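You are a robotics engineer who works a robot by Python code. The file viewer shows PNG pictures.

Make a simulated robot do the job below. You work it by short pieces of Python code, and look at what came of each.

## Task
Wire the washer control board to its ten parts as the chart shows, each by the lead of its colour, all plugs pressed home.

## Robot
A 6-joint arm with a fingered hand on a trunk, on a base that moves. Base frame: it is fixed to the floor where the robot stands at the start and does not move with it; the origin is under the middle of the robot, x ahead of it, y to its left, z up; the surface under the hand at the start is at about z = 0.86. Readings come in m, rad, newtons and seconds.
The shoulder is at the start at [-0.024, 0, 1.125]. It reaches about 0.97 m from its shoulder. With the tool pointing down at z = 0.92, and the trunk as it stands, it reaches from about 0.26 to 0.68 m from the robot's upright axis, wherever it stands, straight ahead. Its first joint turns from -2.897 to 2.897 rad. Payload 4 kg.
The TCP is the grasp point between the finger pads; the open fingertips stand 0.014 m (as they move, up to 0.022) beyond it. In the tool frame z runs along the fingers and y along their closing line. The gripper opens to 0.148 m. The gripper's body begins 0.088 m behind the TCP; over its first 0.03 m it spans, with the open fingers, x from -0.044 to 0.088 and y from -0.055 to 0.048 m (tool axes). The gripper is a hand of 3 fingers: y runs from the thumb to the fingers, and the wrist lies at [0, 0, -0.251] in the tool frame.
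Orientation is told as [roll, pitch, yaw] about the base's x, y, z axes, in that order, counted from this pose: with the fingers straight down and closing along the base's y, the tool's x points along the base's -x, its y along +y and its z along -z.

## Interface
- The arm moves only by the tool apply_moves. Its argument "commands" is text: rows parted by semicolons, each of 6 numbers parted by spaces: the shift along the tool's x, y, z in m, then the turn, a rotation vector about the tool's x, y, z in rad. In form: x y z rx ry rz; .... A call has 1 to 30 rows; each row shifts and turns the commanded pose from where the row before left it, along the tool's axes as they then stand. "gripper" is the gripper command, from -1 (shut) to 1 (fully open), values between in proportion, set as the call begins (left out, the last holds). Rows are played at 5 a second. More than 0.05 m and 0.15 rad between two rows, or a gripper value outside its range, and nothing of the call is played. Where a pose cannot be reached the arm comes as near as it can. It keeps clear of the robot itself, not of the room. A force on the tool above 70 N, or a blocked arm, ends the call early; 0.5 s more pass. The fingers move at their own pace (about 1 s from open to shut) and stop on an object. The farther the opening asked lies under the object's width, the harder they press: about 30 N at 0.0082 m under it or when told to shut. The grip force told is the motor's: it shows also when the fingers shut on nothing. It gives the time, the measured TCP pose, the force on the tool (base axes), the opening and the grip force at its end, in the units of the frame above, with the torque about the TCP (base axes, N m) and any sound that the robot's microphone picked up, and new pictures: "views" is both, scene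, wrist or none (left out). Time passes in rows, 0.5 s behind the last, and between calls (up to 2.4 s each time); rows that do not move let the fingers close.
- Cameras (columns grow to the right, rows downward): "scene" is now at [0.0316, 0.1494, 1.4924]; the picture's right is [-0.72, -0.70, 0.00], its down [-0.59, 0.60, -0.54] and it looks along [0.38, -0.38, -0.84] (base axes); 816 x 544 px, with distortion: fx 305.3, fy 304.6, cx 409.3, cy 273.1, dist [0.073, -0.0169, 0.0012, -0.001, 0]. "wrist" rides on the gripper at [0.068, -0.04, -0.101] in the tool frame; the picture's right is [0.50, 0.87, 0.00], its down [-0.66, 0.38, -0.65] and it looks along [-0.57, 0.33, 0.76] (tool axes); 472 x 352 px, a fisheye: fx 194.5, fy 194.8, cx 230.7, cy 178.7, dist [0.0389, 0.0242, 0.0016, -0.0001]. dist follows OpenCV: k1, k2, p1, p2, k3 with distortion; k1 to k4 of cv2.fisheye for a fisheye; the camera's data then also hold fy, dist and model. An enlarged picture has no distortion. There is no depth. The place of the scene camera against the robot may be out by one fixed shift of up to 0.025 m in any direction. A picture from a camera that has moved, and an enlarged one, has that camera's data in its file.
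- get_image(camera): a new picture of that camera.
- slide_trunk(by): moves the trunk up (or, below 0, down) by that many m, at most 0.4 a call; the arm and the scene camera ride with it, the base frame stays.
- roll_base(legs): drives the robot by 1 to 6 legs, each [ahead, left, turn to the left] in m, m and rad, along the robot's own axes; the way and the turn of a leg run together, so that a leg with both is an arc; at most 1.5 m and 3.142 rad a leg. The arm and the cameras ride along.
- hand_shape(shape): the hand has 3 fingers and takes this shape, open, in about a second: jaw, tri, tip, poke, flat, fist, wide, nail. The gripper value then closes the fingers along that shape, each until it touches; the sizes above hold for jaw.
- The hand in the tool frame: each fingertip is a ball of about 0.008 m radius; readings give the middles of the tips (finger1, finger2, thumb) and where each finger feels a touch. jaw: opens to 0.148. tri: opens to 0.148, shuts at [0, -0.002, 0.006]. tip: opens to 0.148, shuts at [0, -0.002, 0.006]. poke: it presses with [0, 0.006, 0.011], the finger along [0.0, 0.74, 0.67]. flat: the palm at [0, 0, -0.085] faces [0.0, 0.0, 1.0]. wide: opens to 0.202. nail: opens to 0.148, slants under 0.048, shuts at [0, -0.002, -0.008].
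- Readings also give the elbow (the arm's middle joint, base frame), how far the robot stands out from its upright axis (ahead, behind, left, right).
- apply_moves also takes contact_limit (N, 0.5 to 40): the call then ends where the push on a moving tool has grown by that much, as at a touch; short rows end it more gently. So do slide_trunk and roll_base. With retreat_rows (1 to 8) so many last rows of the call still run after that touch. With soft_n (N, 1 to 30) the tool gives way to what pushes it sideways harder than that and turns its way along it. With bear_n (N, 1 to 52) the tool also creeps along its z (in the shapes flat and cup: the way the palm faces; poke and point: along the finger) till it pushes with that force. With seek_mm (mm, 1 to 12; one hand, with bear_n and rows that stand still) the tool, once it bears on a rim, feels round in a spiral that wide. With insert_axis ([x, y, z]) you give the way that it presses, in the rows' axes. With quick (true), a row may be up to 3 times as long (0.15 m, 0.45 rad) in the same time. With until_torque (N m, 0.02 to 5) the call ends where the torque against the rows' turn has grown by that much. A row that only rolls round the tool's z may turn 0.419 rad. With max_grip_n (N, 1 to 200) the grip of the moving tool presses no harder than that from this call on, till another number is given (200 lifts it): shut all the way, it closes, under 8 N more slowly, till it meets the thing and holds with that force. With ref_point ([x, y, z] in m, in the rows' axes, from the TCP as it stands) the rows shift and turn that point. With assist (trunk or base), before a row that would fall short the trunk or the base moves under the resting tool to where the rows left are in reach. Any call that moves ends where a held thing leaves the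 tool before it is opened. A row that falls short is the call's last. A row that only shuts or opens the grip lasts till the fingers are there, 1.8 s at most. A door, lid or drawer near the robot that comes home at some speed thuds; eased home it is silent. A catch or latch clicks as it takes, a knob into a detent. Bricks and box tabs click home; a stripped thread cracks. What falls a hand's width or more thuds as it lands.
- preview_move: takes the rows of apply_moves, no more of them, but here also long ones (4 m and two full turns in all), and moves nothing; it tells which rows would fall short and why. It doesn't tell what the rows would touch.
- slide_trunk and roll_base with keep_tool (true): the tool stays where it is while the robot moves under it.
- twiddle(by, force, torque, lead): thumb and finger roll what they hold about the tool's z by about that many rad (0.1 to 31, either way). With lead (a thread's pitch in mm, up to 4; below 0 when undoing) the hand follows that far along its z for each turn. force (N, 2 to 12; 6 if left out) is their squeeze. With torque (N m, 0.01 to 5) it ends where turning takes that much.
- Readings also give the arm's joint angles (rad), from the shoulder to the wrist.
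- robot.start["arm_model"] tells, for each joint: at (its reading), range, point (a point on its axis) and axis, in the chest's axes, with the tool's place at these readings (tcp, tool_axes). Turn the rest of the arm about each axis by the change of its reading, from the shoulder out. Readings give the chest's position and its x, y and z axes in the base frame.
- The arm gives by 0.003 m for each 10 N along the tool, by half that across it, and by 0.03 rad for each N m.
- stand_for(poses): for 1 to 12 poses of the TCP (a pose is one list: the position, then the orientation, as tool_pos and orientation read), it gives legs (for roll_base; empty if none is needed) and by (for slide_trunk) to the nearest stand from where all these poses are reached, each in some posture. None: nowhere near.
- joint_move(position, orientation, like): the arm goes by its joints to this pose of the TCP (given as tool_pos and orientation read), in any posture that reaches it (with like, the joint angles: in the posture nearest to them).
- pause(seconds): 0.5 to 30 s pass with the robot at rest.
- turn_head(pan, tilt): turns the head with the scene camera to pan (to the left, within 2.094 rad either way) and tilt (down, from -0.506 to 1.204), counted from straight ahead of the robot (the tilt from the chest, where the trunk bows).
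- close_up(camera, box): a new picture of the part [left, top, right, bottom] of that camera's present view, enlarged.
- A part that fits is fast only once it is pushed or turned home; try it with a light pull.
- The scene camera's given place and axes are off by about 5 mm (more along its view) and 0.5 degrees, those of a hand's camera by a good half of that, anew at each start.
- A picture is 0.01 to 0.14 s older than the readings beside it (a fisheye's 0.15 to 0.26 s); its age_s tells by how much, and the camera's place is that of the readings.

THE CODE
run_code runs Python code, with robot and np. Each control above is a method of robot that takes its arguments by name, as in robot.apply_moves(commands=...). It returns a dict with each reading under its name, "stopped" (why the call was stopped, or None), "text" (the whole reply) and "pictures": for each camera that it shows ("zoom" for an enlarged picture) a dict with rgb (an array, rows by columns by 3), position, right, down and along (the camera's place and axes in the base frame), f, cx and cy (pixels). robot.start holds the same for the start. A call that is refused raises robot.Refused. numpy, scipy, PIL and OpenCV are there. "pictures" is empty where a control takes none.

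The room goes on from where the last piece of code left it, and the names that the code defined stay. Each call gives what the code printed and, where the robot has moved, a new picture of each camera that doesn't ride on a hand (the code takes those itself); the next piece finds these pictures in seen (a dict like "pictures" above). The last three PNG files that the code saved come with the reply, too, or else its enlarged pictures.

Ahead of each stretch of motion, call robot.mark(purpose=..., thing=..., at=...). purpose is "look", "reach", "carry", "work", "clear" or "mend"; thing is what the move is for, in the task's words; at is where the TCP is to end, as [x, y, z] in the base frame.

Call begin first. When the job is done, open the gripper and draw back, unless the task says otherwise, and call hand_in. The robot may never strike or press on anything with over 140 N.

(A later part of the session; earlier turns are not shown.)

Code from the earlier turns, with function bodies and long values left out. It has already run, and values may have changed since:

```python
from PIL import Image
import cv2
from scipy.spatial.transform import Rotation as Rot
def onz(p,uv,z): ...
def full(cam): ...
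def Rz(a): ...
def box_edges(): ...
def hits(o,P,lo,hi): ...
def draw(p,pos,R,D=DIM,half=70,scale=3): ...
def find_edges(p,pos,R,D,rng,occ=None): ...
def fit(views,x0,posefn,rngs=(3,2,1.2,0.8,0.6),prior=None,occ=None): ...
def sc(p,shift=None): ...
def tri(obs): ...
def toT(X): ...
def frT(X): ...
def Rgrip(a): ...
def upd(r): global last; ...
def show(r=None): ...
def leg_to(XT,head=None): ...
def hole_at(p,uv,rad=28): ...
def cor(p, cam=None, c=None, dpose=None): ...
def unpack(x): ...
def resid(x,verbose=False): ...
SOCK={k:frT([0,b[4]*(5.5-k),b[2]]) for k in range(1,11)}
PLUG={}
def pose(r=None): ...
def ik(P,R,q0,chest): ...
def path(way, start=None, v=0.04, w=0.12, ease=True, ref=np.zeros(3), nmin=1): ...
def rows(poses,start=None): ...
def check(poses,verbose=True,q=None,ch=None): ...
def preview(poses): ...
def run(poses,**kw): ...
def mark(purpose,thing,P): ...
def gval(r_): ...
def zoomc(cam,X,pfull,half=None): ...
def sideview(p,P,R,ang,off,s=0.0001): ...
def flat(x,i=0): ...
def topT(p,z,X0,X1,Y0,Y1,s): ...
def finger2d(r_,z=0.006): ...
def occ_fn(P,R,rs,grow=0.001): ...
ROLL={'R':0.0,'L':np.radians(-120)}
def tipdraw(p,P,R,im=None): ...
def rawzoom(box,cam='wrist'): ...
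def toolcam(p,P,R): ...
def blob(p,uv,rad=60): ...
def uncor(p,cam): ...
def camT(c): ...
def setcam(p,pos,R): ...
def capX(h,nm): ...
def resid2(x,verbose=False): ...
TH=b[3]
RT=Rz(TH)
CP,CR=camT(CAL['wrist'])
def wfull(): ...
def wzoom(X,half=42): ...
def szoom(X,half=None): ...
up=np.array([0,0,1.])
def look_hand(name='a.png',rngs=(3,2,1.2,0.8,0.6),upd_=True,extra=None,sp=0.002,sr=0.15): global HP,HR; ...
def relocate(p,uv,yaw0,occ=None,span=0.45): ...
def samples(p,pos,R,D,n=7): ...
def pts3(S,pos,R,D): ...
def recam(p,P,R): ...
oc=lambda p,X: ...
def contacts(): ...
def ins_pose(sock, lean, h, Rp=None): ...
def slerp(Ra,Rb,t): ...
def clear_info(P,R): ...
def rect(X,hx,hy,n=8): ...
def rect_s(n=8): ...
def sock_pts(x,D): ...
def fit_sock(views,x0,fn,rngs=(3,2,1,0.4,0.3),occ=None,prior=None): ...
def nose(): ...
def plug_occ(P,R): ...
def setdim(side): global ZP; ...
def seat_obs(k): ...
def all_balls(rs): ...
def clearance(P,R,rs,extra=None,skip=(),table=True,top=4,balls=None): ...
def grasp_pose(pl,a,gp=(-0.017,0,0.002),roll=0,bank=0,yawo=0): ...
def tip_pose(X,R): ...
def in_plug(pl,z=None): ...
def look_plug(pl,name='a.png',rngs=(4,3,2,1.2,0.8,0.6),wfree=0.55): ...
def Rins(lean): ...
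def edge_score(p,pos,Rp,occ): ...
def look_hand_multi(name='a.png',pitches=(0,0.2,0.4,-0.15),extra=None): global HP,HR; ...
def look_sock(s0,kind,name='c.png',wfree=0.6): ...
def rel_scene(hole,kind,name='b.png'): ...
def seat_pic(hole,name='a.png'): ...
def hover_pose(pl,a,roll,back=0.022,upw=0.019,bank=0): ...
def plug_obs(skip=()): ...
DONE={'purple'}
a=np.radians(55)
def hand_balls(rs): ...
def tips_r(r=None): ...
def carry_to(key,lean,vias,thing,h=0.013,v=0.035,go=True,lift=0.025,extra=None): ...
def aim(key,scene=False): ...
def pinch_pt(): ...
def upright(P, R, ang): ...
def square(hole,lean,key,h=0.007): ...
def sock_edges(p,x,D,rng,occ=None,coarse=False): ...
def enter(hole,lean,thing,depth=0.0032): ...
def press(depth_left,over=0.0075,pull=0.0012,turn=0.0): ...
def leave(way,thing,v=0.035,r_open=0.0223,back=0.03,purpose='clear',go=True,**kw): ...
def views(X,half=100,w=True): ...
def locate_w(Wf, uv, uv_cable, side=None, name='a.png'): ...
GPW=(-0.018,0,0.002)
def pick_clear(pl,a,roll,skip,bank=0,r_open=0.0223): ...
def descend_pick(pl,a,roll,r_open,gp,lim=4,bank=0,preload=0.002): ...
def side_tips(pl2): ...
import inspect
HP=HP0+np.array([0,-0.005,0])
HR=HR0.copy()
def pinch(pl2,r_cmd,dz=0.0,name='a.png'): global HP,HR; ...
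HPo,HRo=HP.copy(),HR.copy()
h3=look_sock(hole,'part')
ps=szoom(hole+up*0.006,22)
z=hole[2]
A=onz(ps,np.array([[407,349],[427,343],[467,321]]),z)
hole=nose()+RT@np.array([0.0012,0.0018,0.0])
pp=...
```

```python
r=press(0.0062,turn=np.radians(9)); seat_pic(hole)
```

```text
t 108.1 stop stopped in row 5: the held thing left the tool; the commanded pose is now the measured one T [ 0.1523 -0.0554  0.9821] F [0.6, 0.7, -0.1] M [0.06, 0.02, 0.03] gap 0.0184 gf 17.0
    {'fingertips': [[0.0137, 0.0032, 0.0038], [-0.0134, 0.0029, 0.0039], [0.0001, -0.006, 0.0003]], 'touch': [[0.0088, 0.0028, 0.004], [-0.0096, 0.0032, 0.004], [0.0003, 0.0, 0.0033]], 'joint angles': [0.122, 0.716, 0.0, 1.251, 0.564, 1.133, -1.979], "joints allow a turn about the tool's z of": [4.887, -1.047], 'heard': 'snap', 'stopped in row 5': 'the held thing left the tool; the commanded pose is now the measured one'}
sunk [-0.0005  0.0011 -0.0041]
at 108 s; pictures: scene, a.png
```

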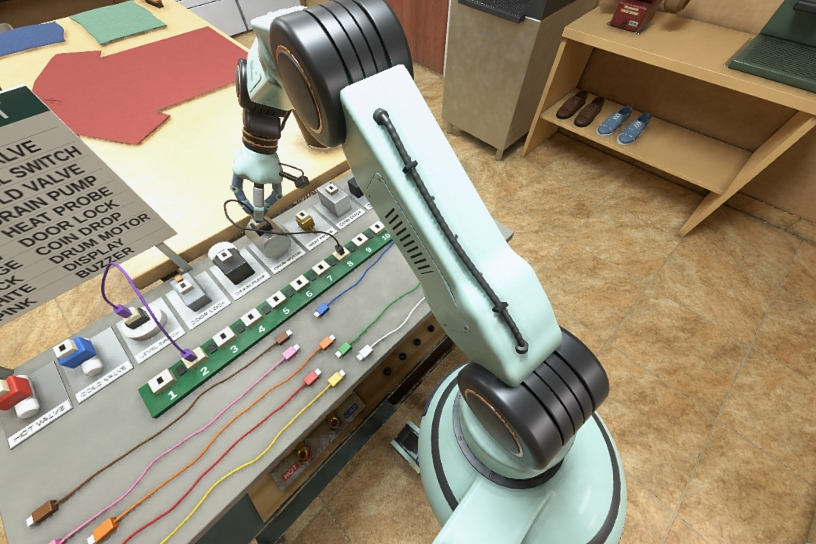

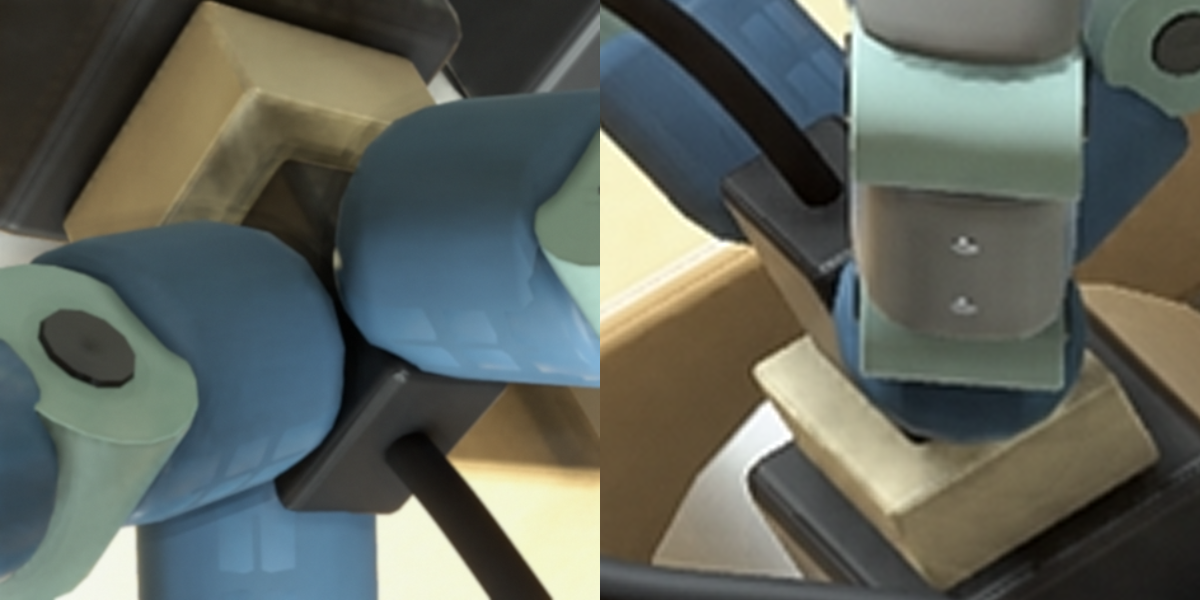

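```python
P,R=pose(); r=run([(P+up*0.0012,R)]+[(P+up*0.0024,R)]*3,contact_limit=8)
DONE.add('black'); seat_obs('drum'); setdim(False)
pl=PLUG[('orange','L')].copy(); print(toT(pl[:3]),pl[3]-TH, pick_clear(pl,a,ROLL['L'],[('orange','L')]))
Ph,Rh=hover_pose(pl,a,ROLL['L']); P,R=pose()
way=[(frT([0.10,-0.08,1.10]),slerp(R,Rh,0.12)),(frT([-0.08,0.08,1.12]),slerp(R,Rh,0.55)),(frT([-0.15,0.30,1.00]),slerp(R,Rh,0.95)),(Ph+up*0.02-Rz(pl[3])[:,0]*0.01,Rh),(Ph,Rh)]
pp=leave(way,'orange lead',go=False)
```

```text
t 109.4 stop None T [ 0.1543 -0.0566  0.9827] F [-1.9, 1.3, -6.9] M [0.03, 0.02, 0.01] gap 0.0181 gf 12.3
    {'mean force': [-1.36, 1.8, -6.59], 'fingertips': [[0.0145, 0.0039, 0.004], [-0.0134, 0.0029, 0.0039], [0.0003, -0.006, 0.0003]], 'touch': [[0.0101, 0.0024, 0.0039], [-0.0079, 0.0031, 0.0041], [0.0002, -0.0017, 0.0034]], 'joint angles': [0.122, 0.716, 0.0, 1.246, 0.56, 1.138, -1.974], "joints allow a turn about the tool's z of": [4.887, -1.047]}
[-0.1534  0.4307  0.8667] 1.5685655354595385 [(np.float64(41.5), 'pinkL', 0), (np.float64(42.7), 'yellowL', 0), (np.float64(44.0), 'redL', 0)]
n 26 ikerr 0.0000 max dq [0.07 0.09 0.   0.12 0.16 0.07 0.08] end q [-0.72  0.7   0.    2.04  2.11  0.71 -1.83] min|q6| 0.69
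path clear (16.3, 'table', 51)
at 109 s; pictures: scene
```

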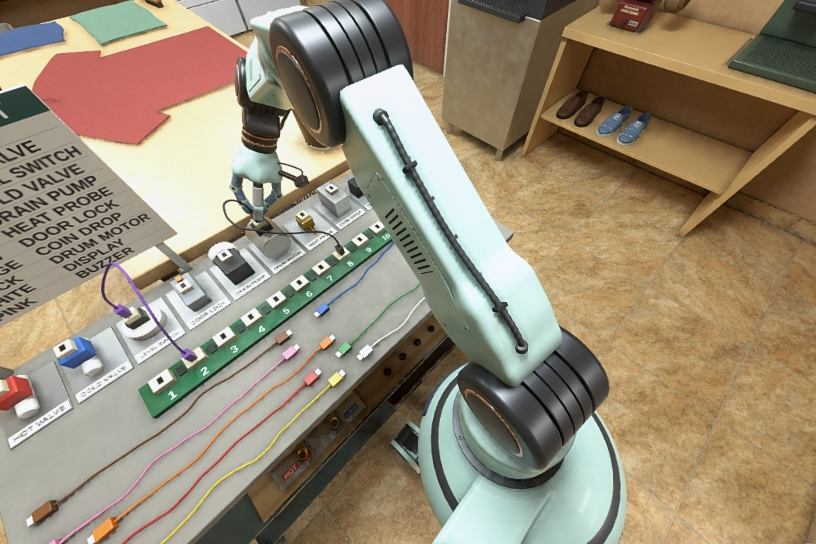

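```python
pp=leave(way,'orange lead',purpose='reach')
pl2=look_plug(pl)
ps=szoom(frT([0.07,-0.08,0.98]),120); Image.fromarray(ps['rgb']).save('b.png')
```

```text
n 26 ikerr 0.0000 max dq [0.07 0.09 0.   0.12 0.16 0.07 0.08] end q [-0.72  0.7   0.    2.04  2.11  0.71 -1.83] min|q6| 0.69
path clear (16.3, 'table', 51)
t 115.0 stop None T [-0.1561  0.3931  0.9013] F [-0.3, 0.3, -0.3] M [0.03, -0.03, 0.01] gap 0.0304 gf 0.2
    {'fingertips': [[0.0184, 0.0108, 0.006], [-0.0192, 0.01, 0.0058], [0.0005, -0.0217, 0.0046]], 'joint angles': [-0.723, 0.689, 0.0, 2.046, 2.108, 0.707, -1.831], "joints allow a turn about the tool's z of": [4.712, -1.047]}
plug moved by [-0.0036 -0.0026  0.    ] -0.013 fit 0.112 free dz -0.0046 0.044 | T [-0.1569  0.4281  0.8667] yaw 1.556
at 115 s; pictures: scene, a.png, b.png
```

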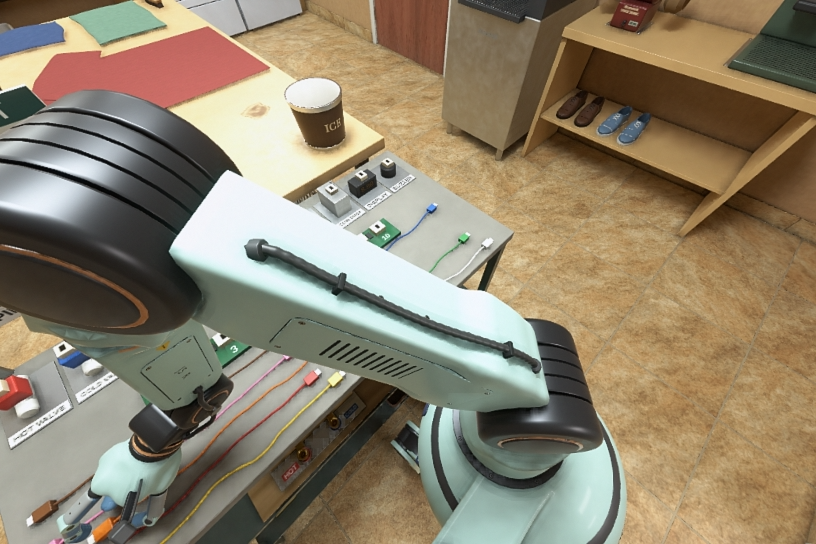

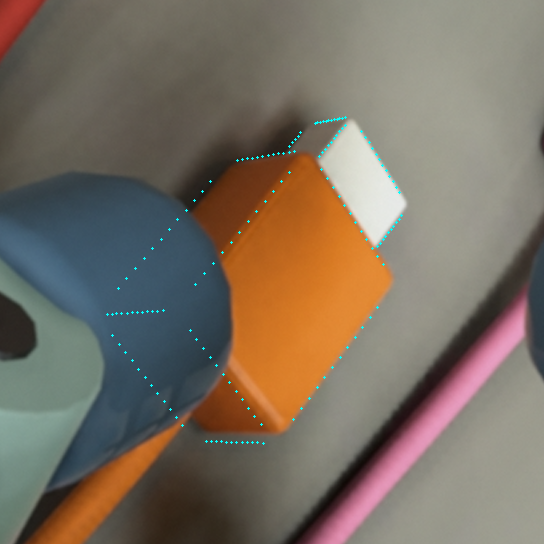

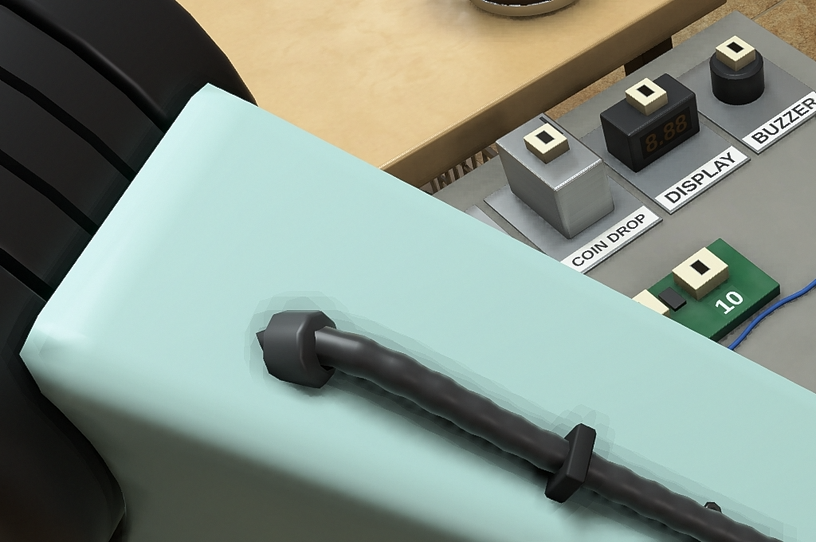

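```python
src=inspect.getsource(look_plug).replace("if abs(dz)<0.0045: x=x+(xf-x)*wfree","if abs(dz)<0.006 and ef<0.09: x=x+(xf-x)*wfree").replace("wfree=0.55","wfree=0.7"); exec(src)
pl2=look_plug(pl)
Pg,Rg=grasp_pose(pl2,a,gp=GPW,roll=ROLL['L']); mark('reach','orange lead',Pg)
Pg,Rg=descend_pick(pl2,a,ROLL['L'],0.0223,GPW)
pl3=look_plug(pl2); print(side_tips(pl3))
```

```text
plug moved by [-0.0018  0.0001 -0.0032] -0.002 fit 0.112 free dz -0.0046 0.046 | T [-0.1551  0.4308  0.8635] yaw 1.567
t 117.8 stop None T [-0.1529  0.4139  0.8813] F [1.2, -1.0, 4.1] M [-0.08, -0.06, -0.01] gap 0.029 gf 0.1
    {'fingertips': [[0.0184, 0.0108, 0.006], [-0.0187, 0.0122, 0.005], [0.0008, -0.0217, 0.0058]], 'touch': [None, None, [-0.0046, -0.0229, 0.0146]], 'joint angles': [-0.749, 0.759, 0.0, 1.977, 2.147, 0.7, -1.847], "joints allow a turn about the tool's z of": [4.887, -1.047], 'a touch in row 9; it went on from row 12': ''}
off target [0.0023 0.     0.0056] tips z [np.float64(0.0352), np.float64(0.0101), np.float64(0.0094)]
plug moved by [ 0.0019 -0.0006  0.0033] 0.009 fit 0.039 free dz 0.0002 0.032 | T [-0.1532  0.4302  0.8668] yaw 1.575
[[-0.0172  0.0189  0.0028]
 [-0.0181 -0.0202  0.0034]]
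at 118 s; pictures: scene, a.png
```

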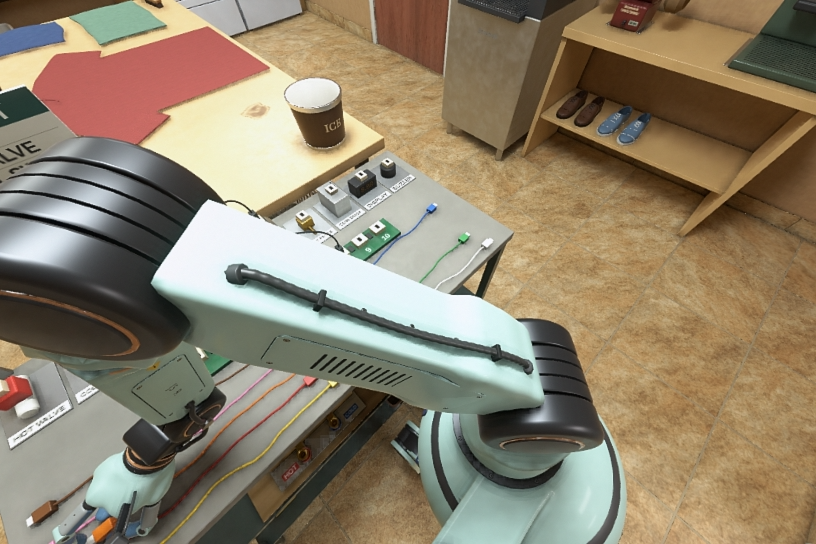

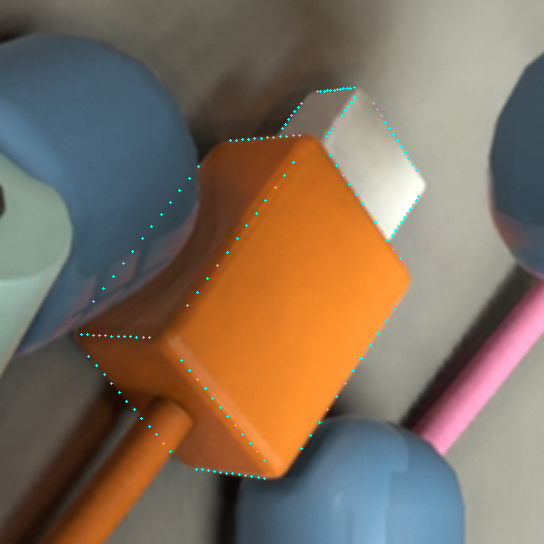

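```python
pinch(pl3,0.0155); print(HP)
```

```text
t 119.3 stop None T [-0.1532  0.4126  0.8797] F [-0.4, -0.3, 0.6] M [-0.01, 0.02, -0.01] gap 0.0175 gf 7.8
    {'mean force': [-0.13, 0.25, 0.77], 'fingertips': [[0.0028, 0.0018, -0.0004], [-0.0101, 0.011, 0.0047], [0.0004, -0.0151, 0.0051]], 'touch': [[-0.002, 0.004, 0.0084], [-0.0083, 0.0063, 0.0049], [-0.002, -0.0107, 0.0048]], 'joint angles': [-0.747, 0.763, 0.0, 1.977, 2.145, 0.702, -1.847], "joints allow a turn about the tool's z of": [4.887, -1.047]}
in hand shift [ 0.     -0.     -0.0001  0.0013 -0.0031 -0.0006] fit 0.026 score 29
   lean 31.4 deg
   tip [-0.0171 -0.0007  0.014 ] touch [-0.0115 -0.0047  0.0063]
   tip [-0.0174 -0.0141  0.0041] touch [-0.0172 -0.0091  0.0039]
   tip [-0.0166  0.014   0.0038] touch [-0.0172  0.009   0.0035]
[ 0.0003 -0.0003  0.0214]
at 119 s; pictures: scene, a.png
```

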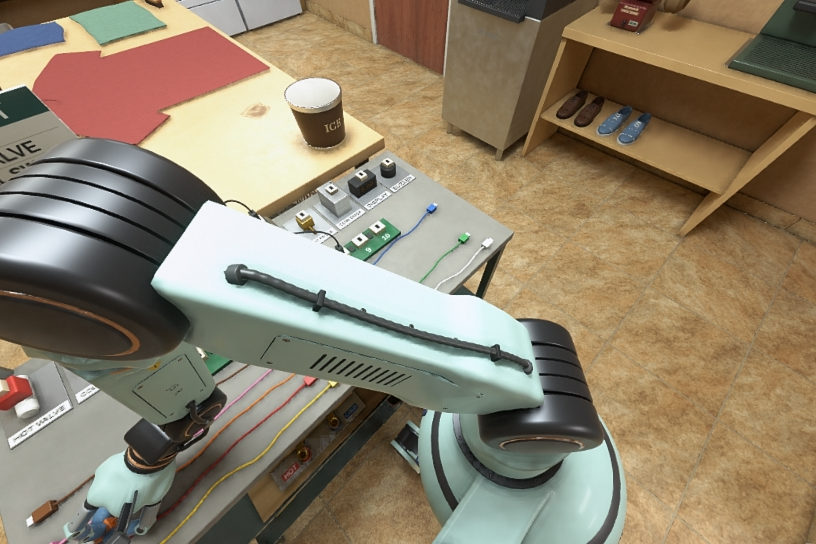

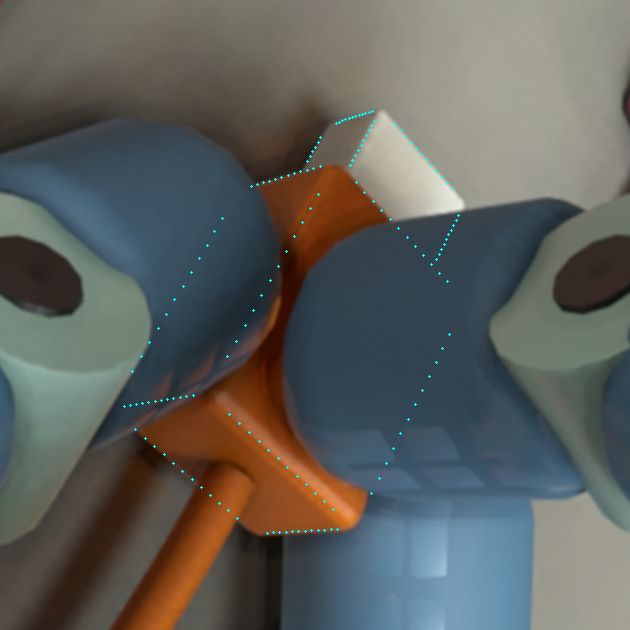

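```python
P,R=pose()
def Ty(X,yaw=0,pit=0,R0=None):
    R0=R if R0 is None else R0
    return frT(X),Rz(yaw)@Rot.from_rotvec(-RT[:,0]*pit).as_matrix()@R0
way=[(P+up*0.02,R),Ty((-0.152,0.36,0.99)),Ty((-0.148,0.26,1.13)),Ty((-0.14,0.14,1.235)),Ty((-0.135,0.03,1.285)),Ty((-0.125,-0.12,1.29)),Ty((-0.12,-0.28,1.285))]
pp=path(way,v=0.035); Q,e=check(pp); print(Q[::3].round(2))
print(preview(pp))
```

```text
n 28 ikerr 0.0285 max dq [0.11 0.09 0.   0.07 0.11 0.11 0.11] end q [ 0.89  0.23  0.    1.5   0.74  2.01 -1.32] min|q6| 0.66
[[-0.75  0.76  0.    1.98  2.14  0.7  -1.85]
 [-0.73  0.58  0.    2.06  2.01  0.66 -1.7 ]
 [-0.63  0.32  0.    2.18  1.73  0.67 -1.44]
 [-0.51  0.07  0.    2.21  1.39  0.75 -1.12]
 [-0.32 -0.12  0.    2.18  1.15  0.97 -0.9 ]
 [-0.06 -0.22  0.    2.09  1.02  1.26 -0.85]
 [ 0.25 -0.21  0.    1.97  0.95  1.58 -0.92]
 [ 0.53 -0.1   0.    1.85  0.88  1.8  -1.08]
 [ 0.74  0.07  0.    1.66  0.8   1.97 -1.22]
 [ 0.87  0.22  0.    1.51  0.75  2.01 -1.31]]
preview: would fall short: row 26, 27, 28 (row 26: joint 5 at its end (1 is at the shoulder); short by 0.034 m and 0.0 rad; no clear posture reaches the last pose from here; it does with the base -0.071 m ahead and -0.071 to the left; it does with the tool turned by [-0.105, -0.122, -0.209] rad about the base axes; with assist the robot looks for a place from which the rows are in reach)
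fingertips at the last pose, as now bent (base frame): [[0.383, -0.523, 1.285], [0.397, -0.527, 1.276], [0.37, -0.521, 1.274]]
{'stopped': None, 'text': 'would fall short: row 26, 27, 28 (row 26: joint 5 at its end (1 is at the shoulder); short by 0.034 m and 0.0 rad; no clear posture reaches the last pose from here; it does with the base -0.071 m ahead and -0.071 to the left; it does with the tool turned by [-0.105, -0.122, -0.209] rad about the base axes; with assist the robot looks for a place from which the rows are in reach)\nfingertips at the last pose, as now bent (base frame): [[0.383, -0.523, 1.285], [0.397, -0.527, 1.276], [0.37, -0.521, 1.274]]', 'would fall short': 'row 26, 27, 28 (row 26: joint 5 at its end (1 is at the shoulder); short by 0.034 m and 0.0 rad; no clear posture reaches the last pose from here; it does with the base -0.071 m ahead and -0.071 to the left; it does with the tool turned by [-0.105, -0.122, -0.209] rad about the base axes; with assist the robot looks for a place from which the rows are in reach)', 'fingertips at the last pose, as now bent (base frame)': [[0.383, -0.523, 1.285], [0.397, -0.527, 1.276], [0.37, -0.521, 1.274]], 'pictures': {}}
at 119 s; pictures: scene
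```

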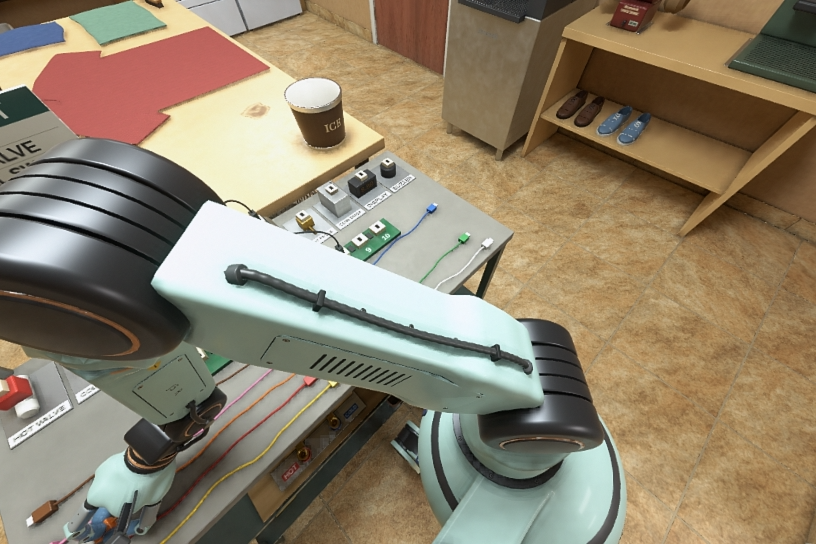

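```python
way=[(P+up*0.02,R),Ty((-0.152,0.36,0.99)),Ty((-0.148,0.26,1.13),pit=0.05),Ty((-0.14,0.14,1.235),pit=0.15),Ty((-0.135,0.03,1.28),pit=0.28),Ty((-0.125,-0.10,1.285),pit=0.4),Ty((-0.12,-0.22,1.275),pit=0.45)]
pp=path(way,v=0.035); Q,e=check(pp); r=robot.preview_move(commands='; '.join(rows(pp))); print(r['text'][:200])
if e<0.002 and 'would fall short' not in r:
    mark('carry','orange lead',way[-1][0]); run(pp)
    Wf=wfull(); Image.fromarray(cv2.resize(Wf['rgb'],None,fx=2,fy=2,interpolation=cv2.INTER_CUBIC)).save('a.png')
    Sf=full('scene'); Image.fromarray(cv2.resize(Sf['rgb'],None,fx=2,fy=2,interpolation=cv2.INTER_CUBIC)).save('b.png')
```

```text
n 26 ikerr 0.0000 max dq [0.09 0.09 0.   0.05 0.13 0.1  0.13] end q [ 0.67  0.    0.    1.57  0.49  1.78 -1.17] min|q6| 0.65
every row is in reach
fingertips at the last pose, as now bent (base frame): [[0.399, -0.464, 1.275], [0.412, -0.472, 1.266], [0.384, -0.468, 1.265]]
t 125.0 stop None T [-0.1203 -0.2206  1.2742] F [-0.5, 0.4, 0.1] M [0.0, -0.03, 0.01] gap 0.0172 gf 8.3
    {'fingertips': [[0.0049, 0.0024, 0.0008], [-0.0099, 0.0109, 0.0046], [-0.0003, -0.0153, 0.0046]], 'touch': [[0.0, 0.0059, 0.0103], [-0.0077, 0.0062, 0.0054], [-0.0022, -0.0113, 0.0047]], 'joint angles': [0.679, 0.005, 0.0, 1.573, 0.49, 1.782, -1.171], "joints allow a turn about the tool's z of": [4.189, -1.745]}
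at 127 s; pictures: scene, a.png, b.png
```

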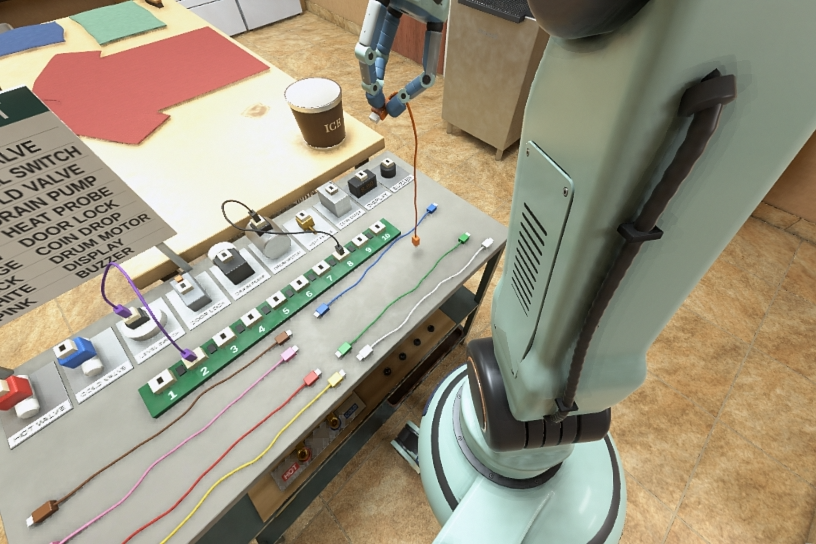

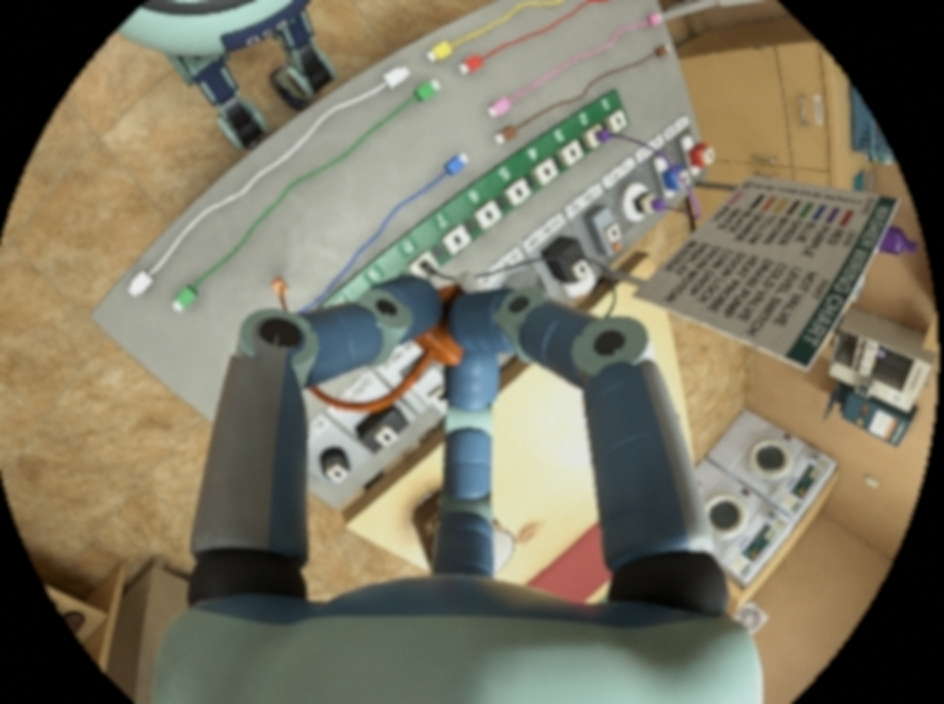

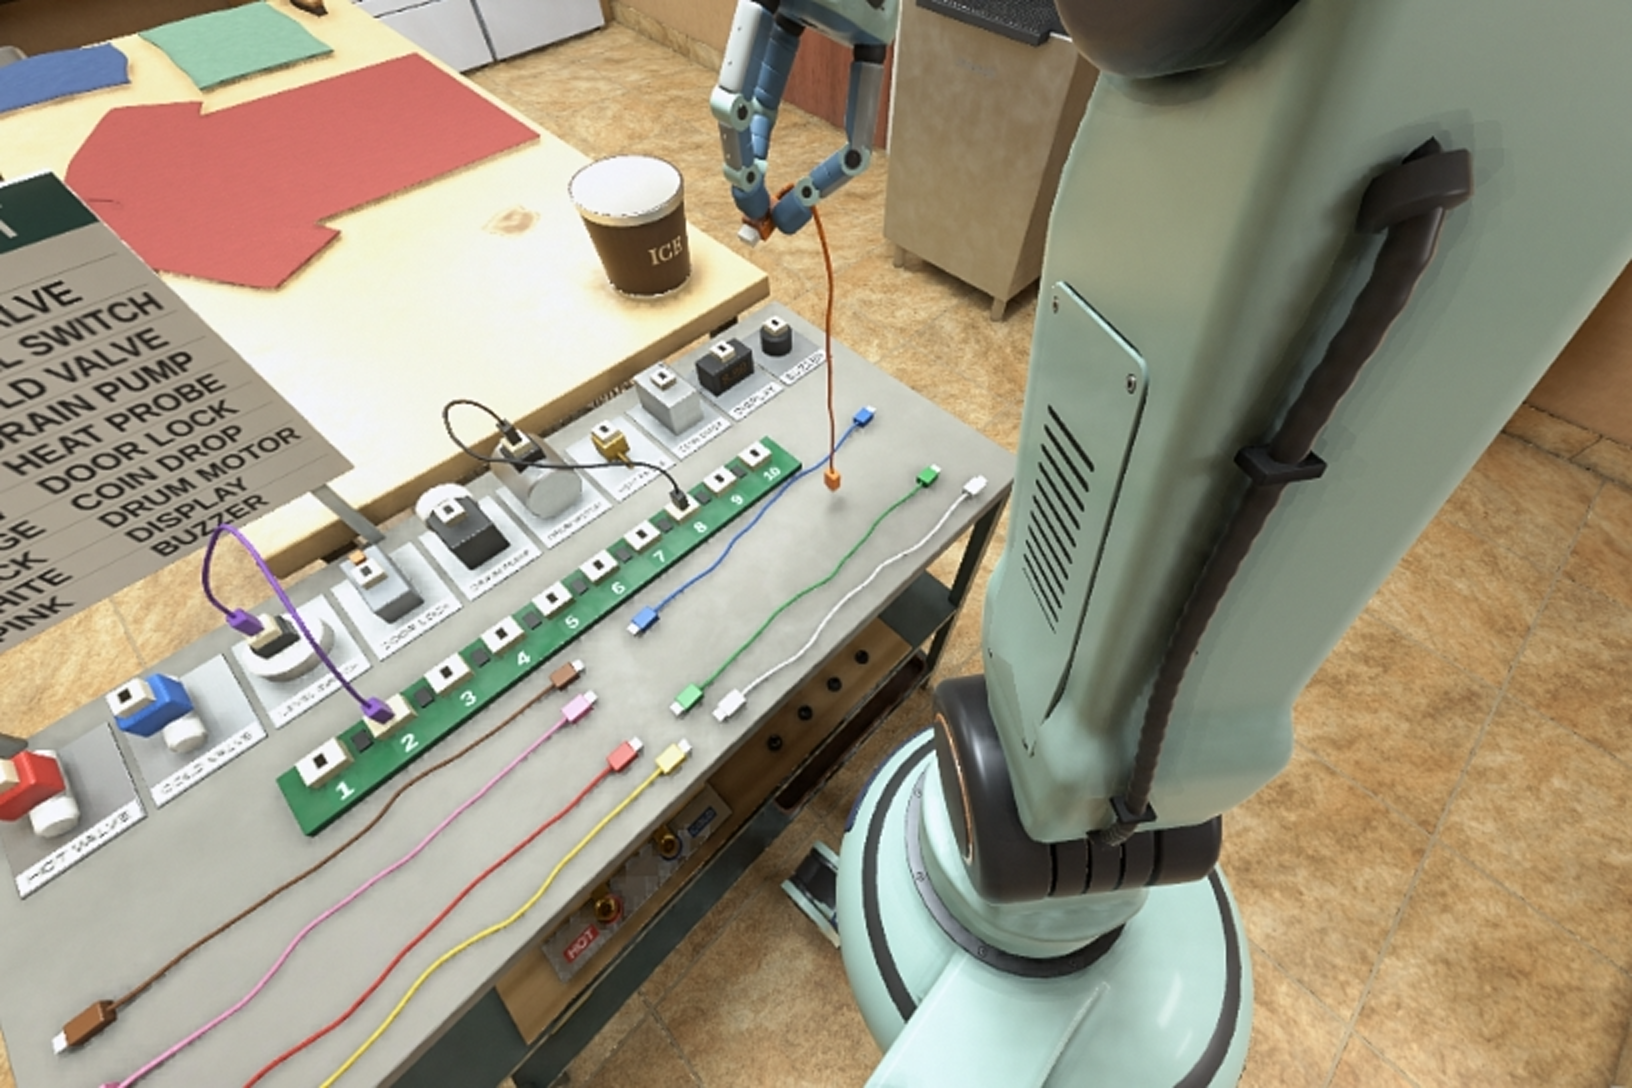

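```python
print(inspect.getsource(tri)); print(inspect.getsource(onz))
def ray(p,uv):
    X0=onz(p,np.array(uv,float),0.0); d=X0-p['position']; return d/np.linalg.norm(d,axis=1)[:,None]
def meet(p,u,q,v):
    a_=ray(p,u)[0]; b_=ray(q,v)[0]; t=np.linalg.lstsq(np.c_[a_,-b_],q['position']-p['position'],rcond=None)[0]; A=p['position']+a_*t[0]; B=q['position']+b_*t[1]; return (A+B)/2,np.linalg.norm(A-B)
X,e=meet(Sf,np.array([832,479])/2,Wf,np.array([279,287])/2); print('free plug',toT(X),e)
def dens(L,n=60):
    L=np.array(L,float); s=np.r_[0,np.cumsum(np.linalg.norm(np.diff(L,axis=0),axis=1))]; t=np.linspace(0,s[-1],n); return np.c_[np.interp(t,s,L[:,0]),np.interp(t,s,L[:,1])]
cw=dens([(432,268),(455,280),(480,275),(510,268),(540,262),(570,262),(598,267),(613,285),(610,310)],120)/2
for u in [(672,480),(650,466),(620,463),(580,467),(540,466),(500,461),(470,450),(450,432),(447,412),(465,402)]:
    c=[meet(Sf,np.array(u)/2,Wf,v) for v in cw]; i=np.argmin([k[1] for k in c]); print(u,toT(c[i][0]).round(3),round(c[i][1],4),cw[i]*2)
print(toT(Sf['position']),toT(Wf['position']))
```

```text
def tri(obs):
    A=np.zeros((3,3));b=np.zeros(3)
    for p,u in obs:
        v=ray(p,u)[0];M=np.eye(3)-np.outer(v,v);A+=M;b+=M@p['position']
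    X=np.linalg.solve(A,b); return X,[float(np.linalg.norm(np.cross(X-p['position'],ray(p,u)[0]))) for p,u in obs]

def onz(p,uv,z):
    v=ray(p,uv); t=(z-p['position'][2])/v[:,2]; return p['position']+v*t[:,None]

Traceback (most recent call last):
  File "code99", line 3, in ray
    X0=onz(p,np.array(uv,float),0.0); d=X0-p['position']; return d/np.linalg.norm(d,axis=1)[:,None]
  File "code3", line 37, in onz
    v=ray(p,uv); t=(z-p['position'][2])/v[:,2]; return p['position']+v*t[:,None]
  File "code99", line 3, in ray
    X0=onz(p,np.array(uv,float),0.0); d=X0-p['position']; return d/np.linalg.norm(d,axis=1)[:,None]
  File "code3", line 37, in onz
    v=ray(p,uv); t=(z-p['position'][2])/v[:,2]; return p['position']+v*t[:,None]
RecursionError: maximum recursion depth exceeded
at 127 s; pictures: none, as the robot has not moved
```

```python
import linecache,re
L3=''.join(linecache.getlines('code3')); m=re.search(r'^def ray\(.*?(?=^\S)',L3,re.S|re.M)
exec(m.group(0))
X,e=tri([(Sf,np.array([832,479])/2),(Wf,np.array([279,287])/2)]); print('free plug',toT(X),e)
def dens(L,n=60):
    L=np.array(L,float); s=np.r_[0,np.cumsum(np.linalg.norm(np.diff(L,axis=0),axis=1))]; t=np.linspace(0,s[-1],n); return np.c_[np.interp(t,s,L[:,0]),np.interp(t,s,L[:,1])]
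cw=dens([(432,268),(455,280),(480,275),(510,268),(540,262),(570,262),(598,267),(613,285),(610,310)],120)/2
for u in [(672,480),(650,466),(620,463),(580,467),(540,466),(500,461),(470,450),(450,432),(447,412),(465,402)]:
    c=[tri([(Sf,np.array(u)/2),(Wf,v)]) for v in cw]; i=np.argmin([k[1][0] for k in c]); print(u,toT(c[i][0]).round(3),round(c[i][1][0],4),cw[i]*2)
print(toT(Sf['position']),toT(Wf['position']))
Image.fromarray(szoom(X,25)['rgb']).save('a.png')
```

```text
free plug [-0.106  -0.3036  0.9085] [0.007085030063475551, 0.007085030063475488]
(672, 480) [ 0.    -0.145  0.954] 0.0006 [446.7442 275.6926]
(650, 466) [ 0.007 -0.129  0.985] 0.0001 [469.4241 277.1152]
(620, 463) [ 0.013 -0.102  1.007] 0.0 [498.2885 270.7327]
(580, 467) [ 0.027 -0.069  1.016] 0.0003 [529.0103 264.1979]
(540, 466) [ 0.043 -0.04   1.029] 0.0002 [558.3578 262.    ]
(500, 461) [ 0.062 -0.015  1.04 ] 0.0005 [584.0057 264.501 ]
(470, 450) [ 0.083 -0.001  1.051] 0.0001 [603.0947 273.1136]
(450, 432) [0.114 0.001 1.053] 0.0001 [612.2016 291.6534]
(447, 412) [ 0.138 -0.01   1.051] 0.0018 [610. 310.]
(465, 402) [ 0.115 -0.025  1.072] 0.0 [610. 310.]
[-0.4203  0.0442  1.4924] [-0.1897 -0.2358  1.3848]
at 129 s; pictures: a.png
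```

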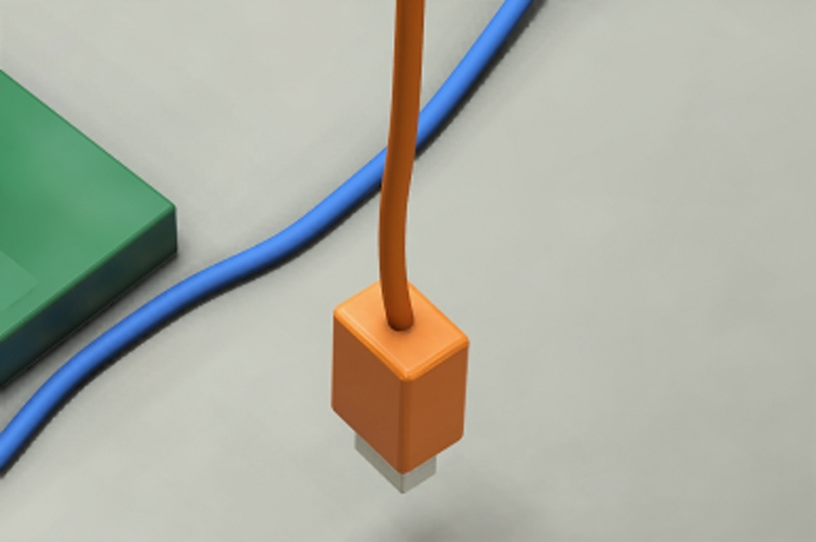

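```python
lhm(None,pitches=(0,0.12,-0.12))
def lay_path(key,Ytop,Xs=-0.118,ztop=1.258,R0=None,h=0.013,v=0.033,fin=None):
    P,R_=pose(); Pi,Ri=ins_pose(SOCK[key],1,h); Ti=toT(Pi)
    fin=fin or [((-0.065,Ti[1]-0.02,0.975),0.93),((-0.022,Ti[1]-0.003,Ti[2]+0.012),1.0)]
    Y0,Y1=Ytop,Ti[1]
    way=[(frT((Xs,Ytop+0.012,ztop+0.012)),slerp(R_,Ri,0.04)),(frT((Xs,Ytop,ztop-0.008)),slerp(R_,Ri,0.08)),(frT((Xs+0.002,Y0+0.1*(Y1-Y0),ztop-0.04)),slerp(R_,Ri,0.15)),
         (frT((Xs+0.008,Y0+0.38*(Y1-Y0),1.16)),slerp(R_,Ri,0.36)),(frT((Xs+0.025,Y0+0.7*(Y1-Y0),1.07)),slerp(R_,Ri,0.65))]+[(frT(X),slerp(R_,Ri,t)) for X,t in fin]+[(Pi,Ri)]
    pp=path(way,v=v); Q,e=check(pp); rs=tips_r(); B=all_balls(rs)
    print('path clear',min(clearance(P_,R__,rs,top=1,balls=B)[0] for P_,R__ in pp[2:]),'seat',clearance(*ins_pose(SOCK[key],1,-0.009),rs,top=3)); clear_info(Pi,Ri)
    r=robot.preview_move(commands='; '.join(rows(pp)[:30])); print(r['text'][:150])
    return pp,e<0.002 and 'would fall short' not in r
pp,ok=lay_path(7,-0.315)
```

```text
in hand shift [-0.0003  0.0004  0.0017 -0.0347 -0.0348 -0.0045] fit 0.068 score 33
   lean 33.4 deg
   tip [-0.0142 -0.0013  0.0134] touch [-0.0081 -0.0062  0.0053]
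   tip [-0.017  -0.0143  0.002 ] touch [-0.0161 -0.0091  0.002 ]
   tip [-0.0171  0.0136  0.0022] touch [-0.0173  0.0092  0.0018]
n 19 ikerr 0.0000 max dq [0.13 0.11 0.   0.13 0.14 0.14 0.22] end q [-0.32  0.56  0.    1.81 -0.72  1.    0.5 ] min|q6| 0.89
path clear (27.4, 's7', 24) seat [(5.4, 's7', 24), (6.7, 's6', 18), (14.7, 'c6', 18)]
  wrist [0.0026 0.0573 1.1362] cam [-0.0601  0.0205  0.9844] maxX fingers 0.047 low 0.914 tilt 33.4
every row is in reach
fingertips at the last pose, as now bent (base frame): [[0.554, -0.363, 0.922], [0.564, -0.378, 0.925], [0.537, -0.369, 0.924]]
at 129 s; pictures: scene, 438_zoom.png
```

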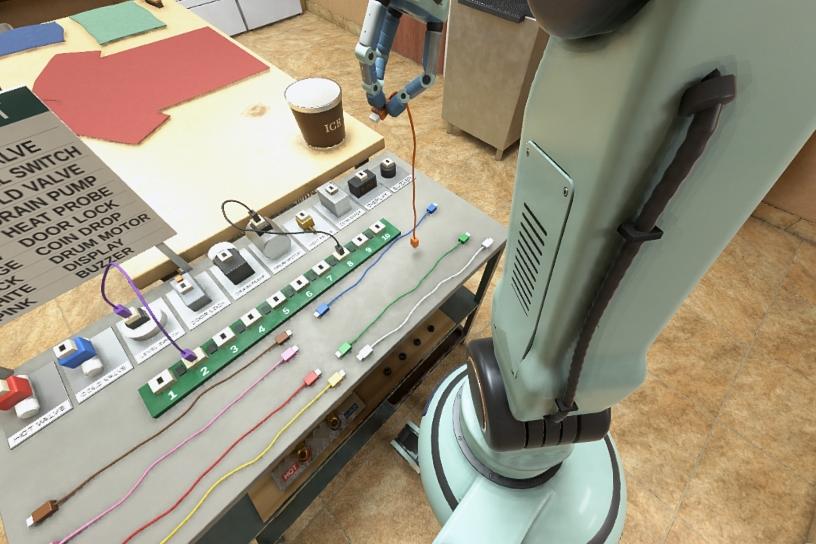

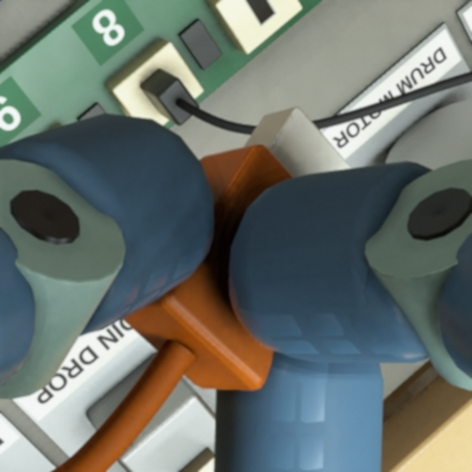

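```python
pp,ok=lay_path(7,-0.32,v=0.024)
if ok:
    mark('carry','orange lead',ins_pose(SOCK[7],1,-0.009)[0]); run(pp)
    src=inspect.getsource(look_sock).replace("wfree=0.6","wfree=0.85"); exec(src)
    hole=aim(7); print(toT(hole))
```

```text
n 26 ikerr 0.0000 max dq [0.09 0.08 0.   0.1  0.1  0.1  0.16] end q [-0.32  0.56  0.    1.81 -0.72  1.    0.5 ] min|q6| 0.89
path clear (27.4, 's7', 24) seat [(5.4, 's7', 24), (6.7, 's6', 18), (14.7, 'c6', 18)]
  wrist [0.0026 0.0573 1.1362] cam [-0.0601  0.0205  0.9844] maxX fingers 0.047 low 0.914 tilt 33.4
every row is in reach
fingertips at the last pose, as now bent (base frame): [[0.554, -0.363, 0.922], [0.564, -0.378, 0.925], [0.537, -0.369, 0.924]]
t 134.3 stop None T [ 0.0001 -0.0812  0.924 ] F [-0.6, -0.1, -0.1] M [0.0, -0.01, 0.04] gap 0.0179 gf 10.1
    {'fingertips': [[0.0027, 0.0018, 0.0004], [-0.0099, 0.0109, 0.0046], [-0.0005, -0.0155, 0.0047]], 'touch': [[-0.0025, 0.0043, 0.0088], [-0.0076, 0.0064, 0.0051], [-0.0015, -0.0101, 0.0053]], 'joint angles': [-0.321, 0.569, 0.0, 1.812, -0.723, 0.997, 0.51], "joints allow a turn about the tool's z of": [2.443, -3.491]}
in hand shift [ 0.0005 -0.0005 -0.0023  0.0101  0.0131  0.0018] fit 0.036 score 34
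   lean 32.6 deg
   tip [-0.0164 -0.0008  0.014 ] touch [-0.0115 -0.005   0.0061]
   tip [-0.0176 -0.0138  0.0045] touch [-0.0168 -0.0087  0.0047]
   tip [-0.0177  0.0143  0.0041] touch [-0.0167  0.0089  0.0046]
socket shift [-0.0016  0.0028  0.    ] yaw 0.001 fit 0.031 | free [-0.001   0.0017 -0.001 ] 0.007 [8 8 8 8] | nose-hole [ 0.001  -0.005   0.0108]
[-0.0011 -0.0881  0.8859]
at 135 s; pictures: scene, a.png, c.png
```

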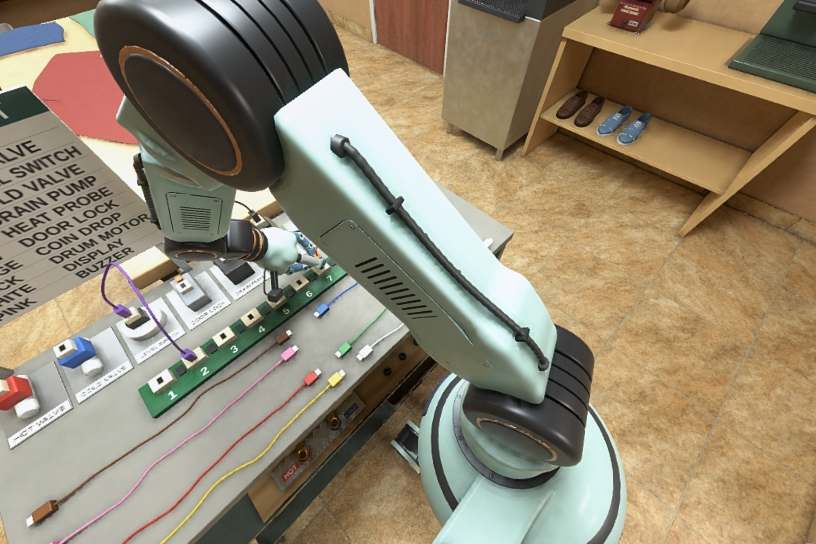

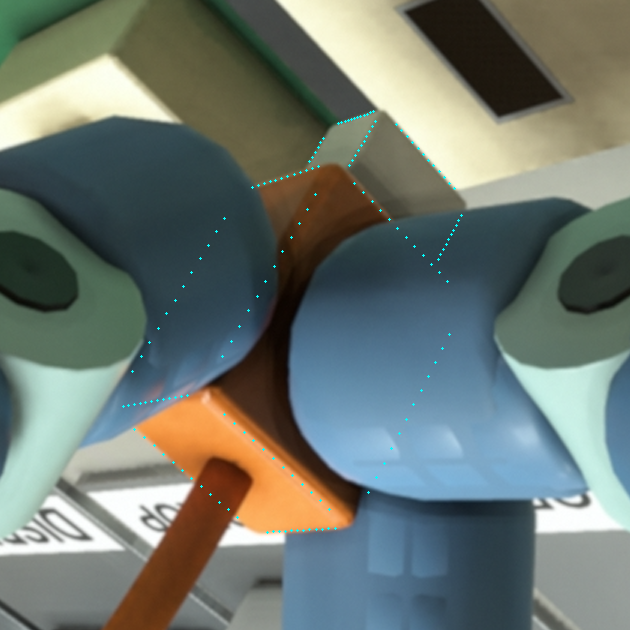

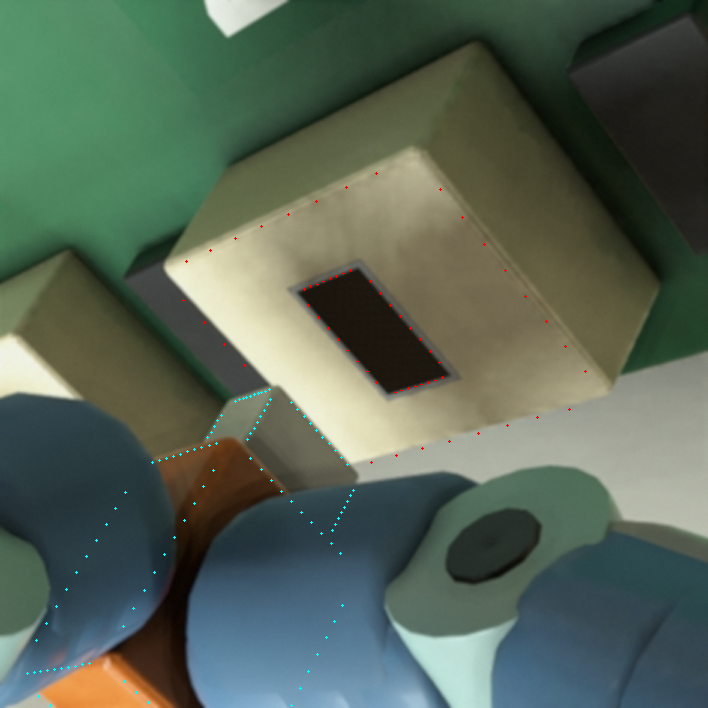

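```python
def enter2(hole,lean,thing,l0=-0.001,l1=0.0012,depth=0.0034,lim=4):
    P,R=pose(); u=hole-(P+R@CP); u[2]=0; u/=np.linalg.norm(u); h0=(nose()-hole)[2]
    seq=[(h,l0) for h in (0.014,0.010,0.007,0.0045,0.0025) if h<h0-0.001]+[(0.001,l0),(0.0002,l0*0.6+l1*0.4),(-0.0006,l0*0.2+l1*0.8),(-0.0013,l1),(-0.0023,l1)]+[(-depth,l1*0.6)]*3
    pp=[ins_pose(hole+u*l,lean,h) for h,l in seq]
    mark('work',thing,ins_pose(hole,lean,-0.009)[0]); r=run(pp,contact_limit=lim); print('nose-hole',(nose()-hole)@RT,'rows',len(pp)); seat_pic(hole)
hole=square(hole,1,7); enter2(hole,1,'orange lead')
```

```text
turn 0.022
t 137.2 stop None T [-0.0002 -0.0776  0.9119] F [-0.1, 0.1, 3.3] M [0.0, 0.0, -0.01] gap 0.0139 gf 0.2
    {'mean force': [-0.34, 0.4, 1.92], 'fingertips': [[0.0109, 0.006, 0.006], [-0.0132, 0.0099, 0.0068], [0.0005, -0.0176, 0.0069]], 'touch': [None, [-0.0104, 0.0055, 0.0063], [-0.0029, -0.0116, 0.0064]], 'joint angles': [-0.325, 0.585, 0.0, 1.824, -0.733, 0.96, 0.518], "joints allow a turn about the tool's z of": [2.443, -3.491]}
nose-hole [ 0.0008 -0.0012 -0.0014] rows 11
at 137 s; pictures: scene, a.png
```

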